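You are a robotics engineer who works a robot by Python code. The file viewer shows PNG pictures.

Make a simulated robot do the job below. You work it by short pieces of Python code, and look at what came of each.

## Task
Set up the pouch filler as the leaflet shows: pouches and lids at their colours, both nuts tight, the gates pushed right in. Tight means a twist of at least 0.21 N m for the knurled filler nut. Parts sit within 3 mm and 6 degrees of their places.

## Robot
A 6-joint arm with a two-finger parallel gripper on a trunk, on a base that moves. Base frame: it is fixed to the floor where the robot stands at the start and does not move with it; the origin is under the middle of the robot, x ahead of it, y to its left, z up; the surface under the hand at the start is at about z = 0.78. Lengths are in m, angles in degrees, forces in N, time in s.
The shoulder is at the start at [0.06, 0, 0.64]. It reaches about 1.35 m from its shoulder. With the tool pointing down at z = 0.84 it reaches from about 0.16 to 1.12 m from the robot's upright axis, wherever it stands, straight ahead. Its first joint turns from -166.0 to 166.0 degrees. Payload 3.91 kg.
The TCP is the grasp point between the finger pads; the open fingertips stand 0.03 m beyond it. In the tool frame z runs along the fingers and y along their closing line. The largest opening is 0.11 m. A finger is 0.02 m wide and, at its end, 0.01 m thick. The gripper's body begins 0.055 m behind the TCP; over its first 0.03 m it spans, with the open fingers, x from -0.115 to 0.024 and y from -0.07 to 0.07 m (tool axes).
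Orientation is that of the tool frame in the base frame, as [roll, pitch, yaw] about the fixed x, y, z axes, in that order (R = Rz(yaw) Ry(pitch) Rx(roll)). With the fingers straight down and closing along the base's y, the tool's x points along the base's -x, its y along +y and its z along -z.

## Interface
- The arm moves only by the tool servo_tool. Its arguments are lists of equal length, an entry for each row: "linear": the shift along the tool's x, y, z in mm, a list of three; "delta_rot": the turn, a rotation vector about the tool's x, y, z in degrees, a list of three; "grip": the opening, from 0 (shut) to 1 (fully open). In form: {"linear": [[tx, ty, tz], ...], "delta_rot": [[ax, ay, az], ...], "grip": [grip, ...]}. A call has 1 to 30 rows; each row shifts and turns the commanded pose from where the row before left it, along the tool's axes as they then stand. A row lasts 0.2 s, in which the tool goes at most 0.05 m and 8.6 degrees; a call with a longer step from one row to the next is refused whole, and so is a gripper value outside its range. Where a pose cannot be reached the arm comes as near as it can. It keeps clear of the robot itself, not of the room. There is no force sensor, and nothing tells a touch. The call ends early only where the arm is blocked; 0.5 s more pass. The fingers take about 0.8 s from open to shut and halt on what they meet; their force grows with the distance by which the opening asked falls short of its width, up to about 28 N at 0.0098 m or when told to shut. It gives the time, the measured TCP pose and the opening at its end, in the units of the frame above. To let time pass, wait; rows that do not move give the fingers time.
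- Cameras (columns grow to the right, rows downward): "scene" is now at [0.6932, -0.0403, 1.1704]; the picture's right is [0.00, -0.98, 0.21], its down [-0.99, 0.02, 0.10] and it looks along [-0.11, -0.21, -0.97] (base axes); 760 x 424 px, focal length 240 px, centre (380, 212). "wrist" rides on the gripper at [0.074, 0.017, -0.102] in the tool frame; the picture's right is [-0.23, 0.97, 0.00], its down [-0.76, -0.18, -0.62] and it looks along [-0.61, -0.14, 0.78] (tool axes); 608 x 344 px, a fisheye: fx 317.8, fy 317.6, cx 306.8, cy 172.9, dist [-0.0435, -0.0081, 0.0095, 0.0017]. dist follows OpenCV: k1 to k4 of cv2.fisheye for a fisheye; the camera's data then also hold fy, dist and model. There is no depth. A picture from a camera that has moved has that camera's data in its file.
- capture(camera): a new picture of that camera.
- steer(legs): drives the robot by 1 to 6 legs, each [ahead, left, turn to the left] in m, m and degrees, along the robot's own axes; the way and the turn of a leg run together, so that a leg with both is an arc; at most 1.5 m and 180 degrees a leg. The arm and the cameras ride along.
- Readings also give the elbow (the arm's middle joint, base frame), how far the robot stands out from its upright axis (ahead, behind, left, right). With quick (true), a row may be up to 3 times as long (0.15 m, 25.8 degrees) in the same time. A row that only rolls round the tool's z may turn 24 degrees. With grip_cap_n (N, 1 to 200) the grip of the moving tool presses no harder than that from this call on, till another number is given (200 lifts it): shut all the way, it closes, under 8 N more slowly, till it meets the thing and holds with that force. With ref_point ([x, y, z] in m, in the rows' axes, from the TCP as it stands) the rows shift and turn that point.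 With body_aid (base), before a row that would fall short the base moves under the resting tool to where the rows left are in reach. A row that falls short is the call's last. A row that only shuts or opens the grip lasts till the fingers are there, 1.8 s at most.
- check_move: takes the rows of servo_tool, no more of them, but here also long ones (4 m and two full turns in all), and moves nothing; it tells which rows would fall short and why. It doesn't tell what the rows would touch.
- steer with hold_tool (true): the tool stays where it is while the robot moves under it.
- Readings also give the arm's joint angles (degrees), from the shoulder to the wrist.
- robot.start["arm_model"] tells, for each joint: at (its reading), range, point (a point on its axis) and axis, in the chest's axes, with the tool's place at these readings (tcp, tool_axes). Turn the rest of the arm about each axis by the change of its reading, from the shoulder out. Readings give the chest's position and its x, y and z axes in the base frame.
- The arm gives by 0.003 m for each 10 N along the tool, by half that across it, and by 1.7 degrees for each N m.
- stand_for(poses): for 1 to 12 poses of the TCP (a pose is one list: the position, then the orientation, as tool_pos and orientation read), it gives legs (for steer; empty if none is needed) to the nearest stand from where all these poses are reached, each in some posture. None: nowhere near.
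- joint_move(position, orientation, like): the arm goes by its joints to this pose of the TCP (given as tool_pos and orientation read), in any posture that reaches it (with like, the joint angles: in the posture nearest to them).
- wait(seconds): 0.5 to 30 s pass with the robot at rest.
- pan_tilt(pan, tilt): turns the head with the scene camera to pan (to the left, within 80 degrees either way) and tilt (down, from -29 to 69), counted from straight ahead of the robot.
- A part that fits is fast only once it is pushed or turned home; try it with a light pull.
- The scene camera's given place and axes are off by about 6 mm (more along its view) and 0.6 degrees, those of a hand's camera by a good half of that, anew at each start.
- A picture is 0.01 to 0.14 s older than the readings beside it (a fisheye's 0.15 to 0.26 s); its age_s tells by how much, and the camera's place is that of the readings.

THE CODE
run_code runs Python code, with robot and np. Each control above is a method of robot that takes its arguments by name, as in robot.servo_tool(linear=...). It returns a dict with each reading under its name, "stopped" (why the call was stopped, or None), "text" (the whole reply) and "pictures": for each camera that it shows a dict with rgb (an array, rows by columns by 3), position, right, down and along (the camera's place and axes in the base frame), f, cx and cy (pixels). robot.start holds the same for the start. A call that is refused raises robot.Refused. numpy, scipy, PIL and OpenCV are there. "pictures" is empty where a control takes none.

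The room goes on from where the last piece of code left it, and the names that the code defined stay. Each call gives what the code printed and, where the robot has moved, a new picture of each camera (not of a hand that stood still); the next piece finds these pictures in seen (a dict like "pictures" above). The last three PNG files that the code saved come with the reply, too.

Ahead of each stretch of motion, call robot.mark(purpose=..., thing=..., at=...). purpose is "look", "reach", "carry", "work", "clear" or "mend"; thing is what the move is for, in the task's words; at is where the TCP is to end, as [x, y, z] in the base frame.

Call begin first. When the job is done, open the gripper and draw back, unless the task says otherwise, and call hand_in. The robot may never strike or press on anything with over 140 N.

Request:
begin()

```text
The code runs in /workdir/runs/start0.
clock: 0.0
tool_pos: [0.5935, -0.0186, 1.1366]
orientation: [180.0, 0.0, -180.0]
grip_width: 0.1097
joint angles: [2.1, -5.2, 0.0, 88.6, 0.0, 96.5, -2.1]
elbow: [0.051, 0.0009, 1.2353]
robot x, y, heading: [0.0005, 0.0038, -0.0]
stands out: [0.716, 0.305, 0.305, 0.305]
chest position: [0.061, 0.0006, 0.6396]
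chest axes: [[1.0, 0.0, -0.0026], [0.0, 1.0, 0.0001], [0.0026, -0.0001, 1.0]]
head pan, tilt: [-12.1, 6.1]
at 0 s; pictures: scene, wrist
```

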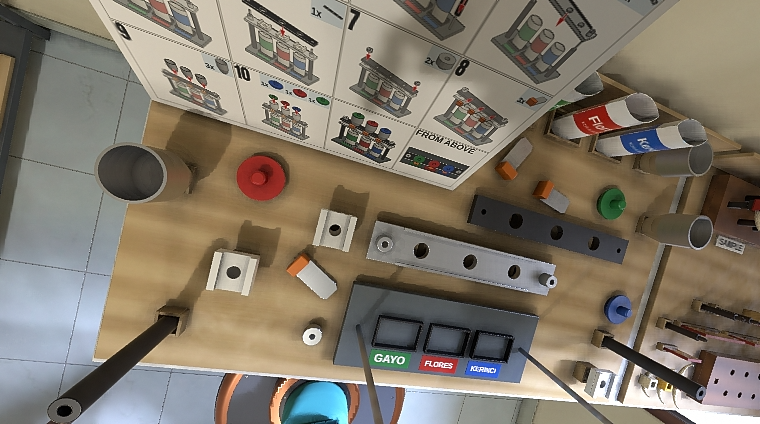

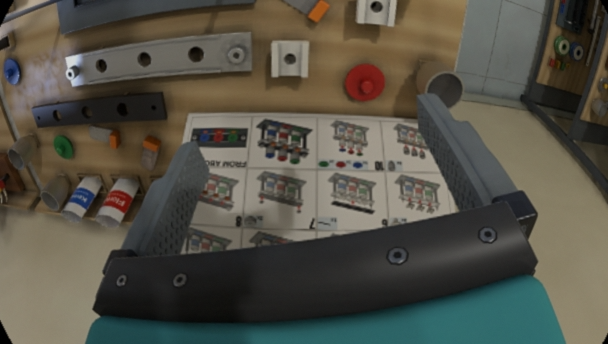

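```python
import numpy as np, cv2, json
from PIL import Image
s=robot.start
for k,v in s.items():
    if k=='pictures':
        for c,p in v.items():
            print(c,{kk:(vv if kk!='rgb' else vv.shape) for kk,vv in p.items()})
    else: print(k,v)
def save(img,name,sc=2,box=None):
    if box is not None:
        x0,y0,x1,y1=box; img=img[y0:y1,x0:x1]
    im=cv2.resize(img,None,fx=sc,fy=sc,interpolation=cv2.INTER_CUBIC)
    Image.fromarray(im).save(name)
save(s['pictures']['scene']['rgb'],'a.png',2.4)
save(s['pictures']['wrist']['rgb'][::-1,::-1],'b.png',3)
print([m for m in dir(robot) if not m.startswith('_')])
```

```text
stopped None
text clock: 0.0
tool_pos: [0.5935, -0.0186, 1.1366]
orientation: [180.0, 0.0, -180.0]
grip_width: 0.1097
joint angles: [2.1, -5.2, 0.0, 88.6, 0.0, 96.5, -2.1]
elbow: [0.051, 0.0009, 1.2353]
robot x, y, heading: [0.0005, 0.0038, -0.0]
stands out: [0.716, 0.305, 0.305, 0.305]
chest position: [0.061, 0.0006, 0.6396]
chest axes: [[1.0, 0.0, -0.0026], [0.0, 1.0, 0.0001], [0.0026, -0.0001, 1.0]]
head pan, tilt: [-12.1, 6.1]
clock 0.0
tool_pos [0.5935, -0.0186, 1.1366]
orientation [180.0, 0.0, -180.0]
grip_width 0.1097
joint angles [2.1, -5.2, 0.0, 88.6, 0.0, 96.5, -2.1]
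elbow [0.051, 0.0009, 1.2353]
robot x, y, heading [0.0005, 0.0038, -0.0]
stands out [0.716, 0.305, 0.305, 0.305]
chest position [0.061, 0.0006, 0.6396]
chest axes [[1.0, 0.0, -0.0026], [0.0, 1.0, 0.0001], [0.0026, -0.0001, 1.0]]
head pan, tilt [-12.1, 6.1]
scene {'position': array([ 0.6932, -0.0403,  1.1704]), 'right': array([ 3.000e-04, -9.776e-01,  2.103e-01]), 'down': array([-0.9943,  0.0221,  0.1041]), 'along': array([-0.1064, -0.2092, -0.9721]), 'f': 239.6, 'cx': 380.0, 'cy': 212.0, 'age_s': 0.028, 'rgb': (424, 760, 3)}
wrist {'position': array([ 0.5205, -0.0028,  1.2399]), 'right': array([ 2.270e-01,  9.739e-01, -7.000e-04]), 'down': array([ 0.7621, -0.1771,  0.6228]), 'along': array([ 0.6064, -0.1419, -0.7824]), 'f': 317.8, 'cx': 306.8, 'cy': 172.9, 'fy': 317.6, 'dist': array([-0.0435, -0.0081,  0.0095,  0.0017]), 'model': 'fisheye', 'age_s': 0.242, 'rgb': (344, 608, 3)}
arm_model {'at': [2.12, -5.2, 0.0, 88.6, 0.0, 96.5, -2.13], 'range': [[-164.0, 164.0], [-84.0, 118.0], [0.0, 0.0], [2.0, 147.0], [-164.0, 164.0], [-115.0, 115.0], [-172.0, 172.0]], 'point': [[-0.0013, 0.0, -0.1493], [-0.0016, 0.0, 0.0007], [-0.0182, 0.0006, 0.1777], [-0.0108, 0.0004, 0.5952], [0.1575, -0.0059, 0.6617], [0.5268, -0.0196, 0.7054], [0.5271, -0.0196, 0.6354]], 'axis': [[0.0026, -0.0001, -1.0], [0.037, 0.9993, 0.0], [0.0, 0.0, 0.0], [0.037, 0.9993, 0.0], [0.9924, -0.0368, 0.1174], [0.037, 0.9993, 0.0], [0.0042, -0.0002, -1.0]], 'slides': [False, False, False, False, False, False, False], 'tcp': [0.5277, -0.0196, 0.5004], 'tool_axes': [[-1.0, -0.0002, -0.0042], [-0.0002, 1.0, -0.0002], [0.0042, -0.0002, -1.0]]}
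['Refused', 'start']
at 0 s; pictures: a.png, b.png
```

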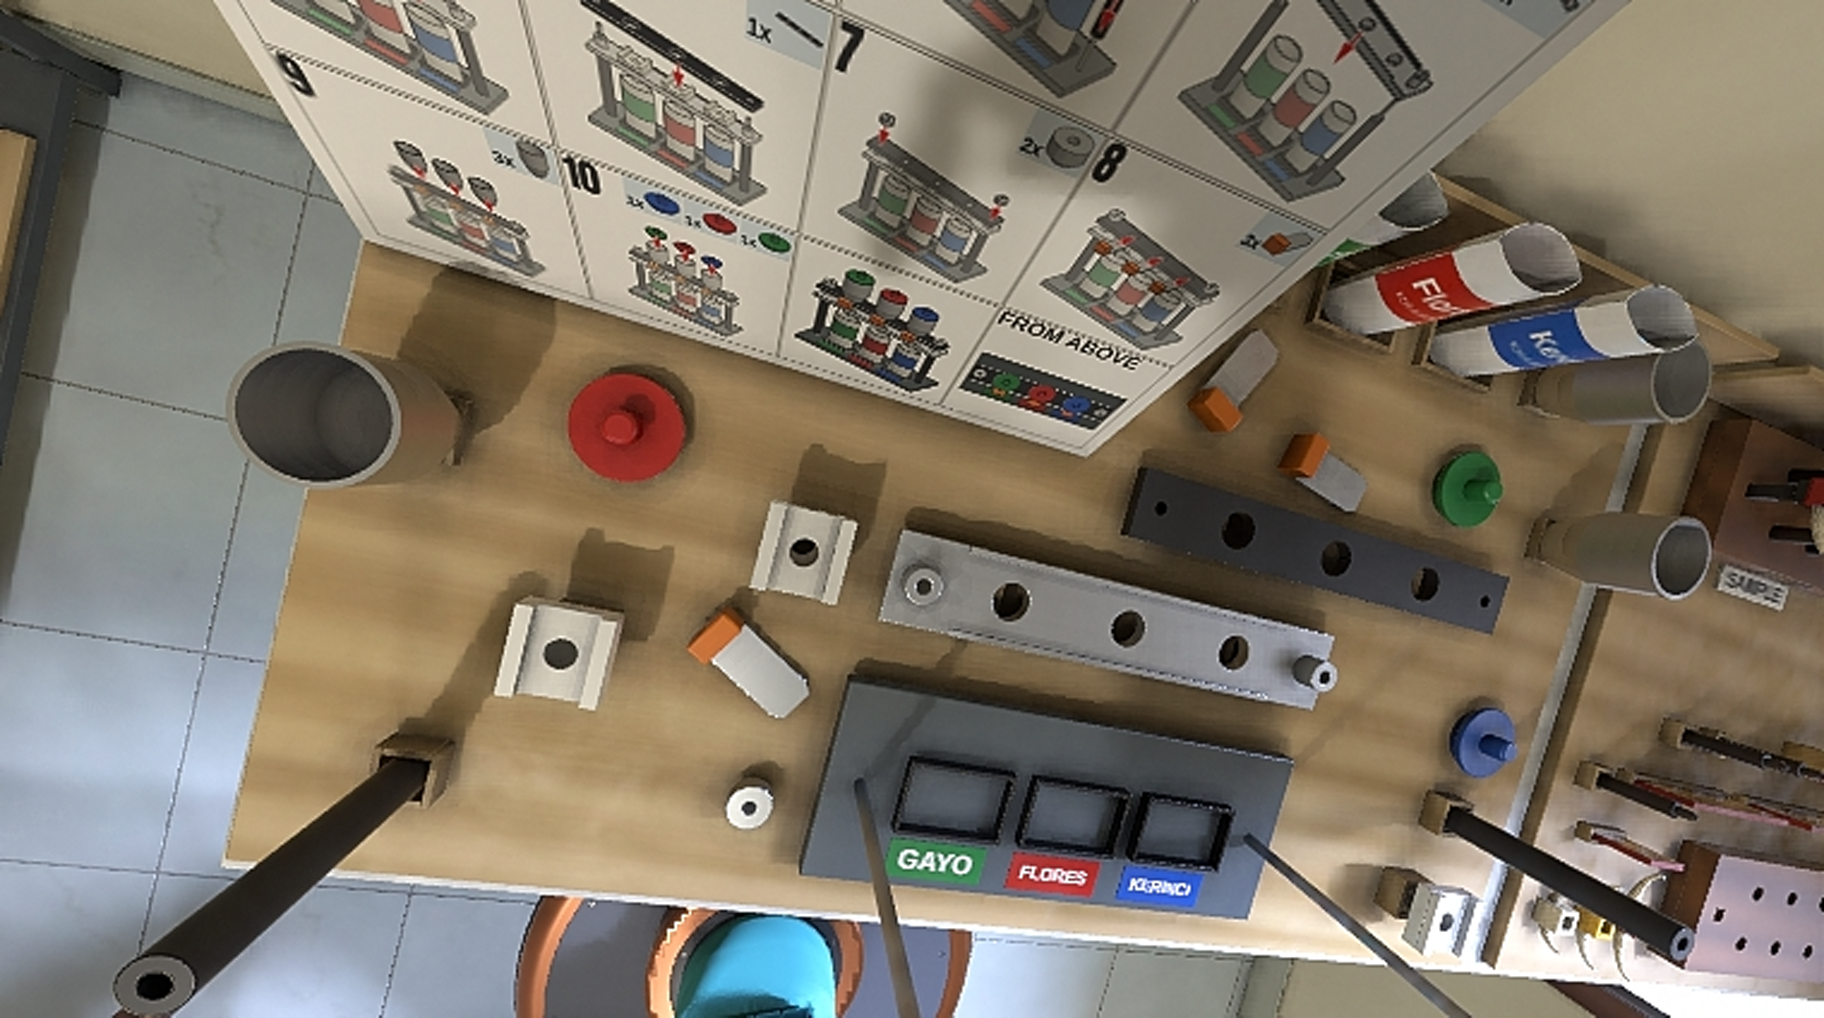

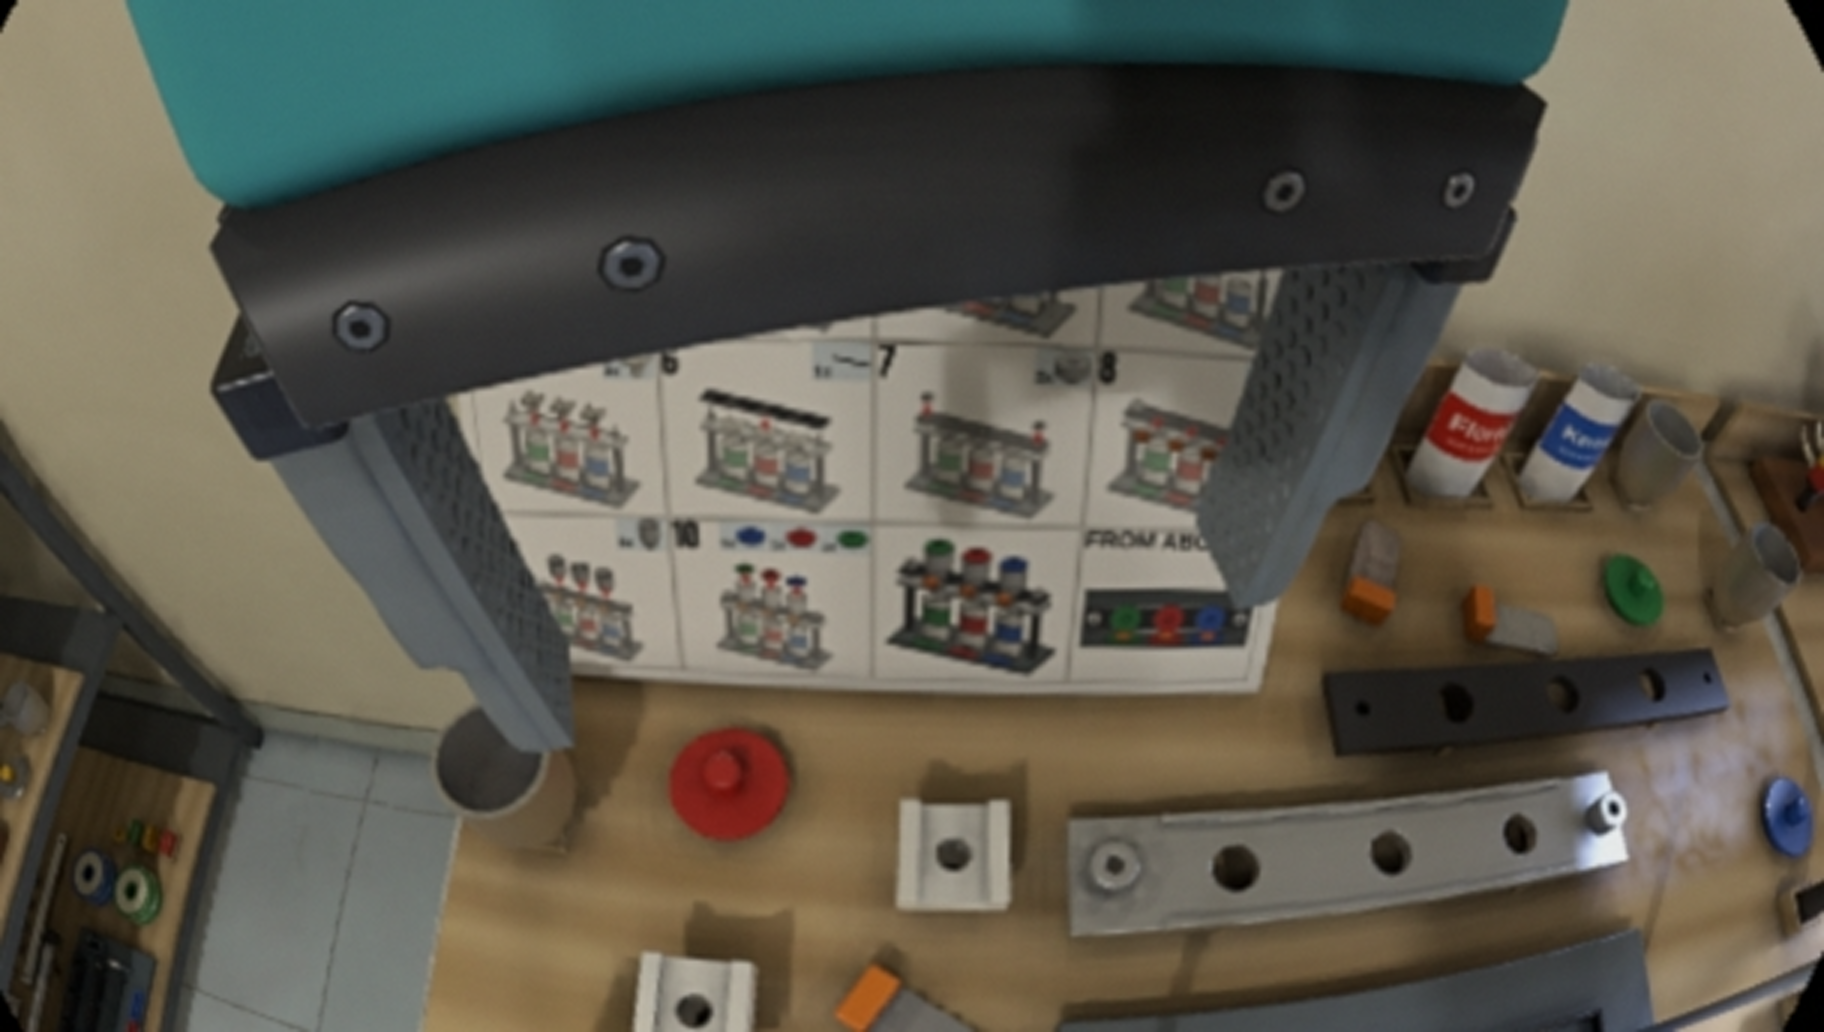

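```python
PICS={}
PICS['s0']=s['pictures']['scene']; PICS['w0']=s['pictures']['wrist']
robot.mark(purpose="look",thing="leaflet",at=[0.5935,-0.0186,1.1366])
r=robot.pan_tilt(pan=0,tilt=-29)
print(r['text'])
for c,p in r['pictures'].items():
    print(c,{kk:(vv if kk!='rgb' else vv.shape) for kk,vv in p.items()})
```

```text
clock: 1.4
tool_pos: [0.5936, -0.0187, 1.1365]
orientation: [180.0, 0.0, -180.0]
grip_width: 0.1097
joint angles: [2.1, -5.2, 0.0, 88.6, 0.0, 96.5, -2.1]
elbow: [0.0532, 0.0002, 1.2351]
robot x, y, heading: [0.0005, 0.0038, -0.0]
stands out: [0.757, 0.305, 0.305, 0.305]
chest position: [0.061, 0.0006, 0.6396]
chest axes: [[1.0, 0.0, -0.0026], [0.0, 1.0, 0.0001], [0.0026, -0.0001, 1.0]]
head pan, tilt: [0.1, -28.6]
at 1 s; pictures: scene, wrist
```

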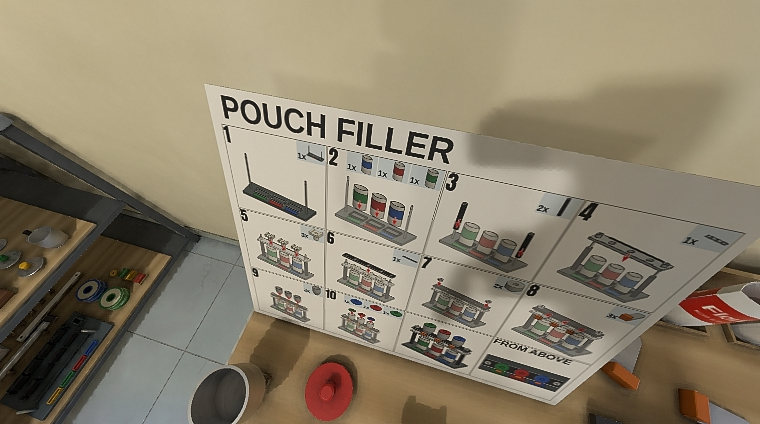

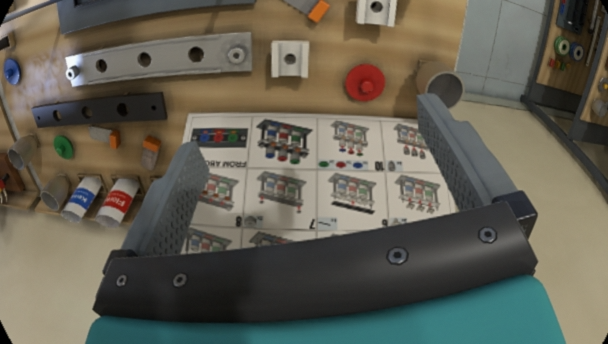

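```python
print(r['pictures'].keys())
p=seen['scene']; PICS['s1']=p
print({kk:(vv if kk!='rgb' else vv.shape) for kk,vv in p.items()})
# average several captures
ims=[p['rgb'].astype(float)]
for i in range(5):
    q=robot.capture(camera='scene')
    ims.append(q['pictures']['scene']['rgb'].astype(float))
print(q['text'])
avg=np.mean(ims,0).astype(np.uint8)
src=np.float32([[204,84],[800,193],[555,405],[254,311]])
dst=np.float32([[0,0],[1800,0],[1800,1300],[0,1300]])
H=cv2.getPerspectiveTransform(src,dst)
w=cv2.warpPerspective(avg,H,(1800,1300),flags=cv2.INTER_CUBIC)
Image.fromarray(w).save('a.png')
```

```text
dict_keys([])
{'position': array([ 0.7465, -0.0197,  1.1937]), 'right': array([ 2.e-04, -1.e+00, -1.e-03]), 'down': array([-8.791e-01,  4.000e-04, -4.766e-01]), 'along': array([ 0.4766,  0.001 , -0.8791]), 'f': 239.6, 'cx': 380.0, 'cy': 212.0, 'age_s': 0.054, 'rgb': (424, 760, 3)}
taken
at 1 s; pictures: a.png
```

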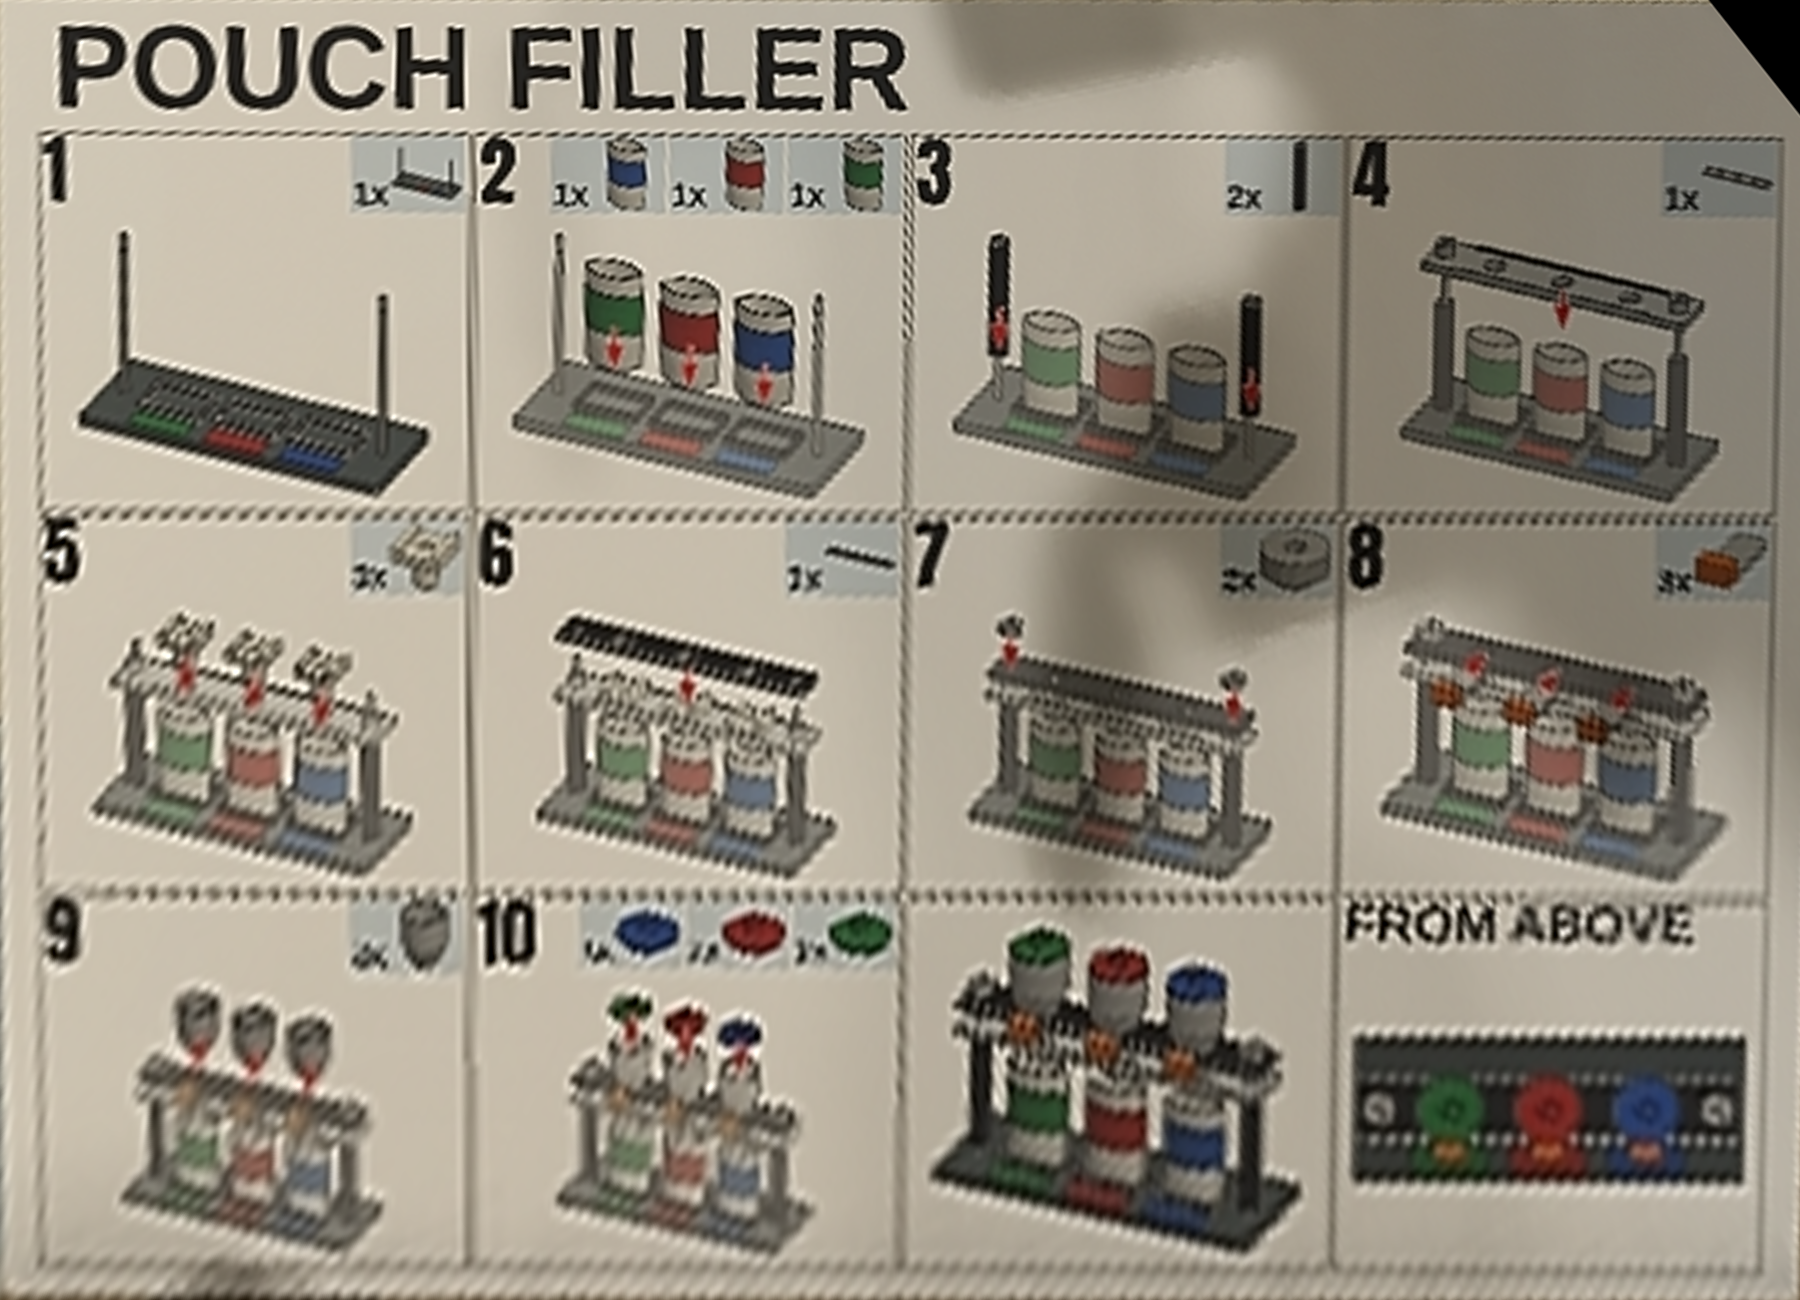

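```python
def cap(cam,n=4):
    ims=[]
    for i in range(n):
        q=robot.capture(camera=cam)['pictures'][cam]
        ims.append(q['rgb'].astype(float))
    q=dict(q); q['rgb']=np.clip(np.mean(ims,0)+0.5,0,255).astype(np.uint8)
    return q
def info(p): print({kk:(np.round(vv,4).tolist() if kk not in('rgb','model') else 0) for kk,vv in p.items()})
robot.mark(purpose="look",thing="parts on the table",at=[0.5935,-0.0186,1.1366])
r=robot.pan_tilt(pan=-38,tilt=-5); PICS['s2']=cap('scene'); info(PICS['s2']); print(r['stands out'],r['head pan, tilt'])
r=robot.pan_tilt(pan=0,tilt=55); PICS['s3']=cap('scene'); info(PICS['s3']); print(r['stands out'],r['head pan, tilt'])
save(PICS['s2']['rgb'],'a.png',2.4)
save(PICS['s3']['rgb'],'b.png',2.4)
```

```text
{'position': [0.7119, -0.0771, 1.1924], 'right': [0.0012, -0.7888, 0.6146], 'down': [-0.9963, -0.0535, -0.0666], 'along': [0.0854, -0.6123, -0.786], 'f': 239.6, 'cx': 380.0, 'cy': 212.0, 'age_s': 0.054, 'rgb': 0}
[0.728, 0.305, 0.305, 0.305] [-37.9, -5.0]
{'position': [0.6507, -0.0447, 1.1744], 'right': [0.0006, -0.9649, 0.2627], 'down': [-0.8564, 0.1351, 0.4984], 'along': [-0.5164, -0.2252, -0.8262], 'f': 239.6, 'cx': 380.0, 'cy': 212.0, 'age_s': 0.033, 'rgb': 0}
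[0.703, 0.305, 0.305, 0.305] [-15.2, 31.0]
at 4 s; pictures: scene, wrist, a.png, b.png
```

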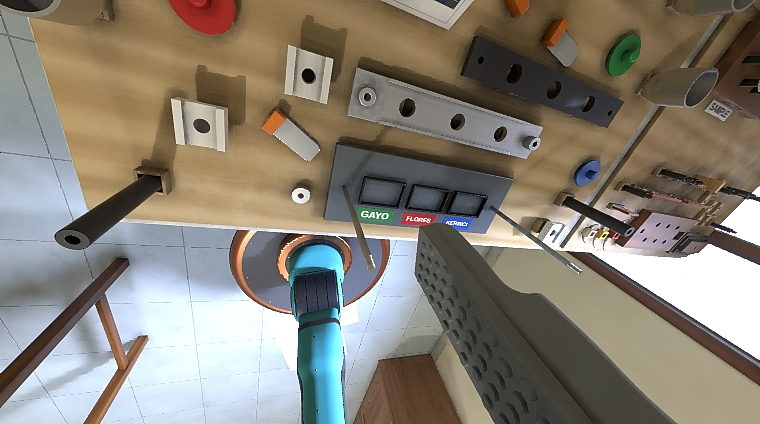

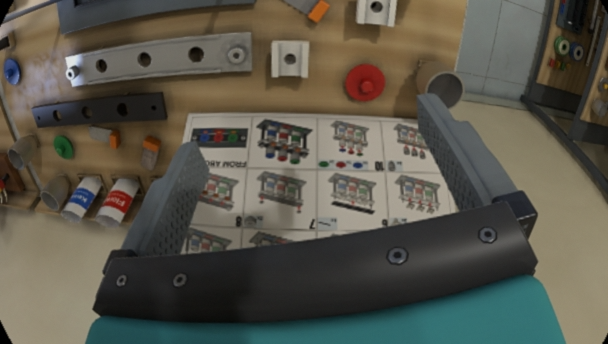

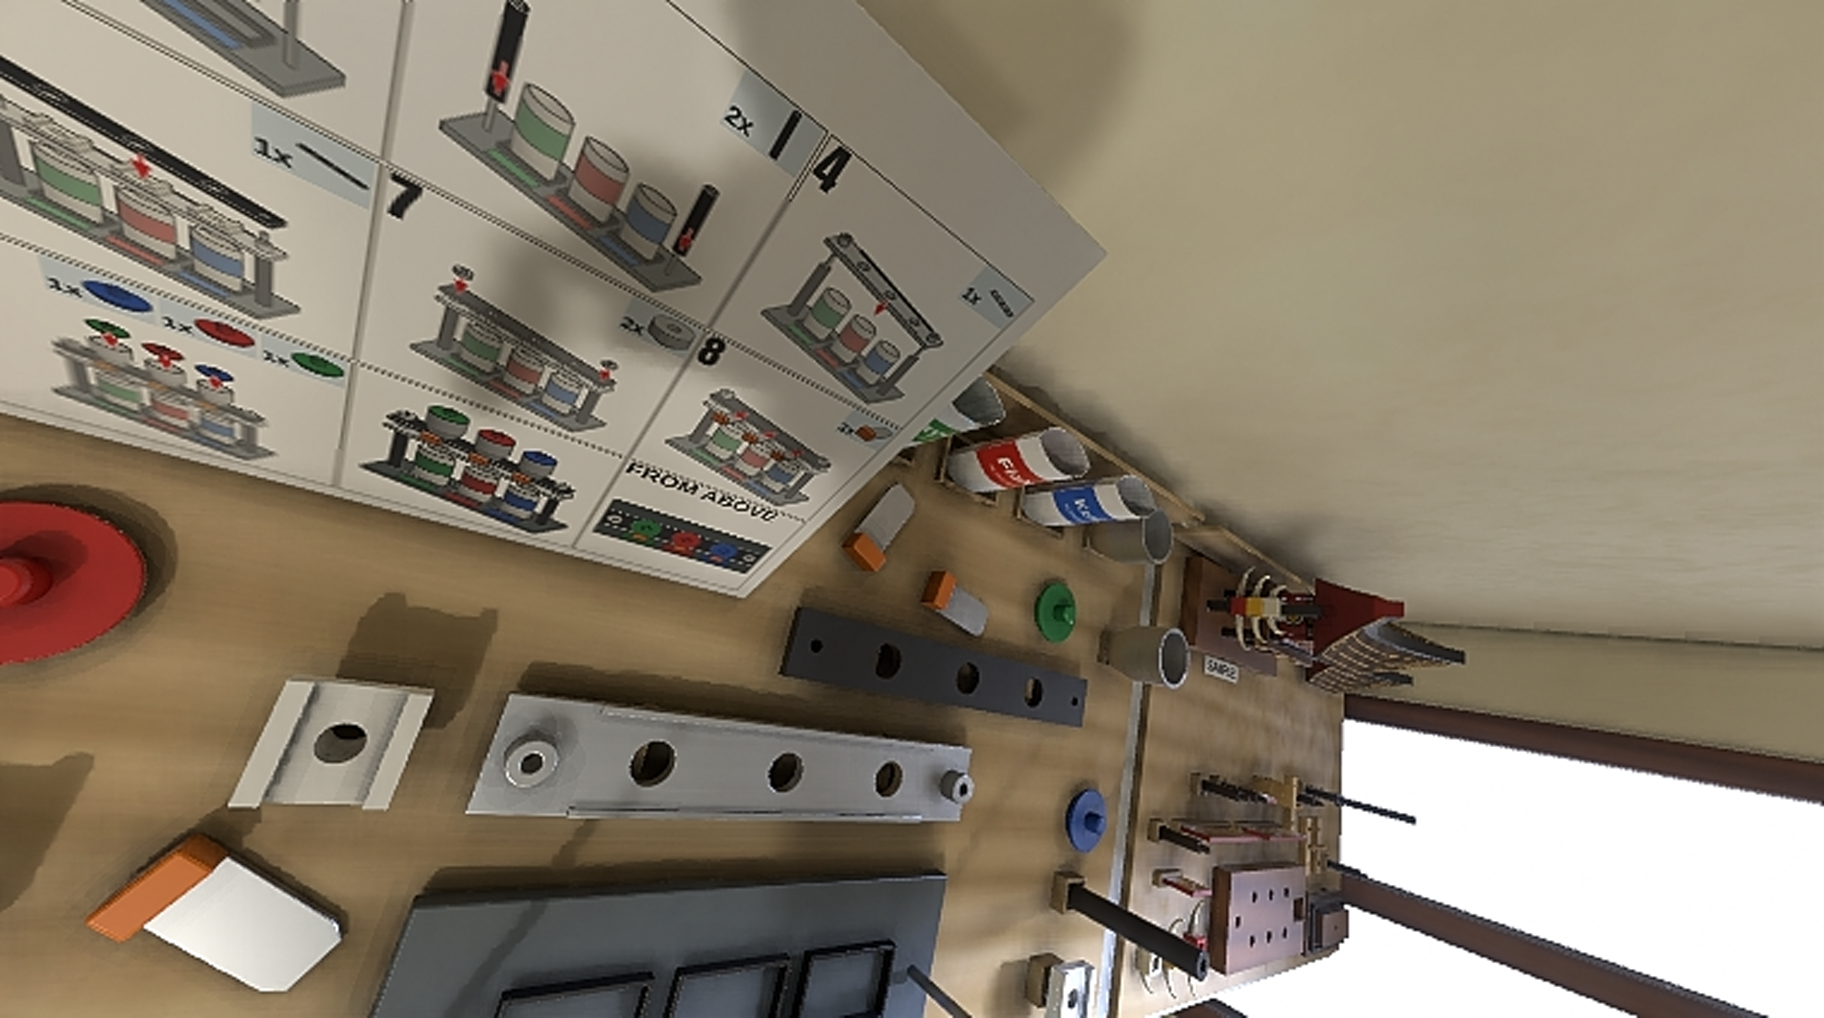

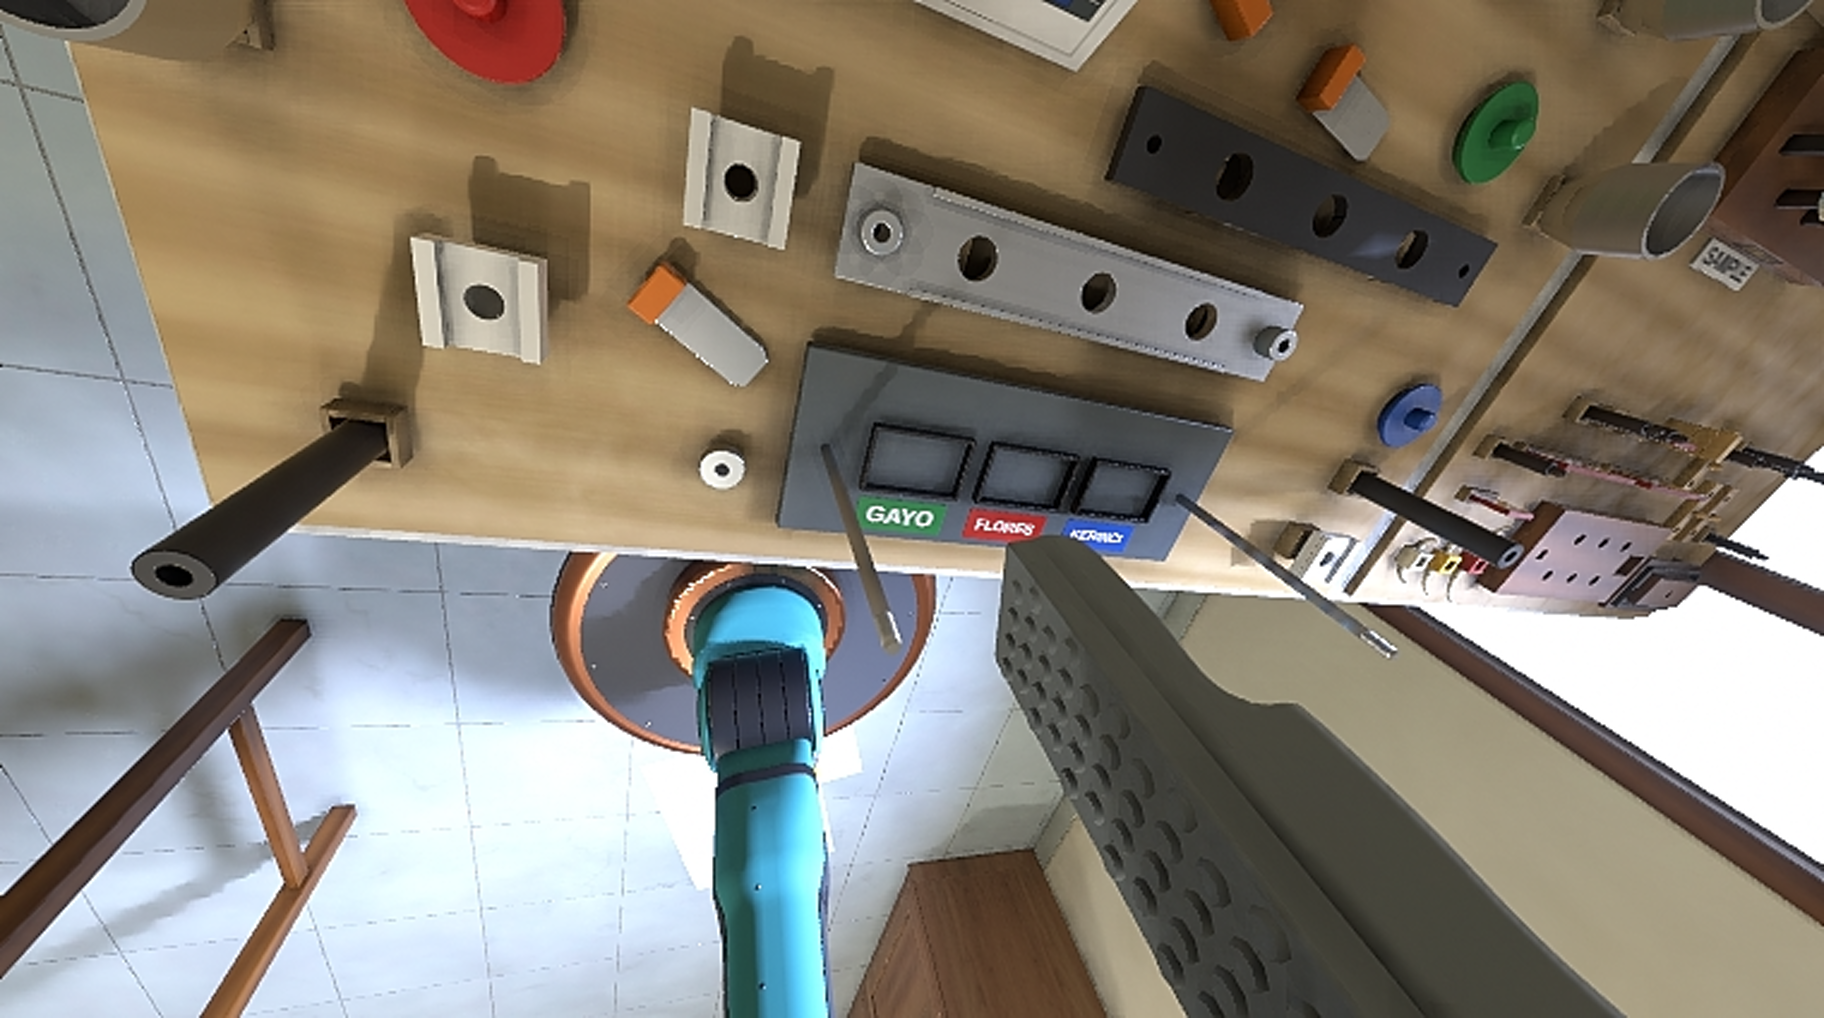

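```python
r=robot.pan_tilt(pan=20,tilt=-8); PICS['s4']=cap('scene'); info(PICS['s4']); print(r['stands out'],r['head pan, tilt'])
r=robot.pan_tilt(pan=-25,tilt=0); PICS['s5']=cap('scene'); info(PICS['s5']); print(r['text'])
save(PICS['s4']['rgb'],'a.png',2.4)
save(PICS['s5']['rgb'],'b.png',5,(400,40,760,424))
PICS['w1']=cap('wrist',6)
save(PICS['w1']['rgb'][::-1,::-1],'c.png',6,(380,90,608,344))
```

```text
{'position': [0.7168, 0.0114, 1.18], 'right': [-0.0005, -0.9403, -0.3405], 'down': [-0.9905, 0.0472, -0.1291], 'along': [0.1374, 0.3372, -0.9314], 'f': 239.6, 'cx': 380.0, 'cy': 212.0, 'age_s': 0.043, 'rgb': 0}
[0.732, 0.305, 0.305, 0.305] [19.9, -8.0]
{'position': [0.7037, -0.0601, 1.179], 'right': [0.0009, -0.9073, 0.4205], 'down': [-1.0, 0.0, 0.0021], 'along': [-0.0019, -0.4205, -0.9073], 'f': 239.6, 'cx': 380.0, 'cy': 212.0, 'age_s': 0.022, 'rgb': 0}
clock: 7.2
tool_pos: [0.5936, -0.0187, 1.1365]
orientation: [180.0, 0.0, -180.0]
grip_width: 0.1097
joint angles: [2.1, -5.2, 0.0, 88.6, 0.0, 96.5, -2.1]
elbow: [0.0532, 0.0002, 1.2351]
robot x, y, heading: [0.0005, 0.0038, -0.0]
stands out: [0.72, 0.305, 0.305, 0.305]
chest position: [0.061, 0.0006, 0.6396]
chest axes: [[1.0, 0.0, -0.0026], [0.0, 1.0, 0.0001], [0.0026, -0.0001, 1.0]]
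head pan, tilt: [-24.9, 0.0]
at 7 s; pictures: scene, wrist, a.png, b.png, c.png
```

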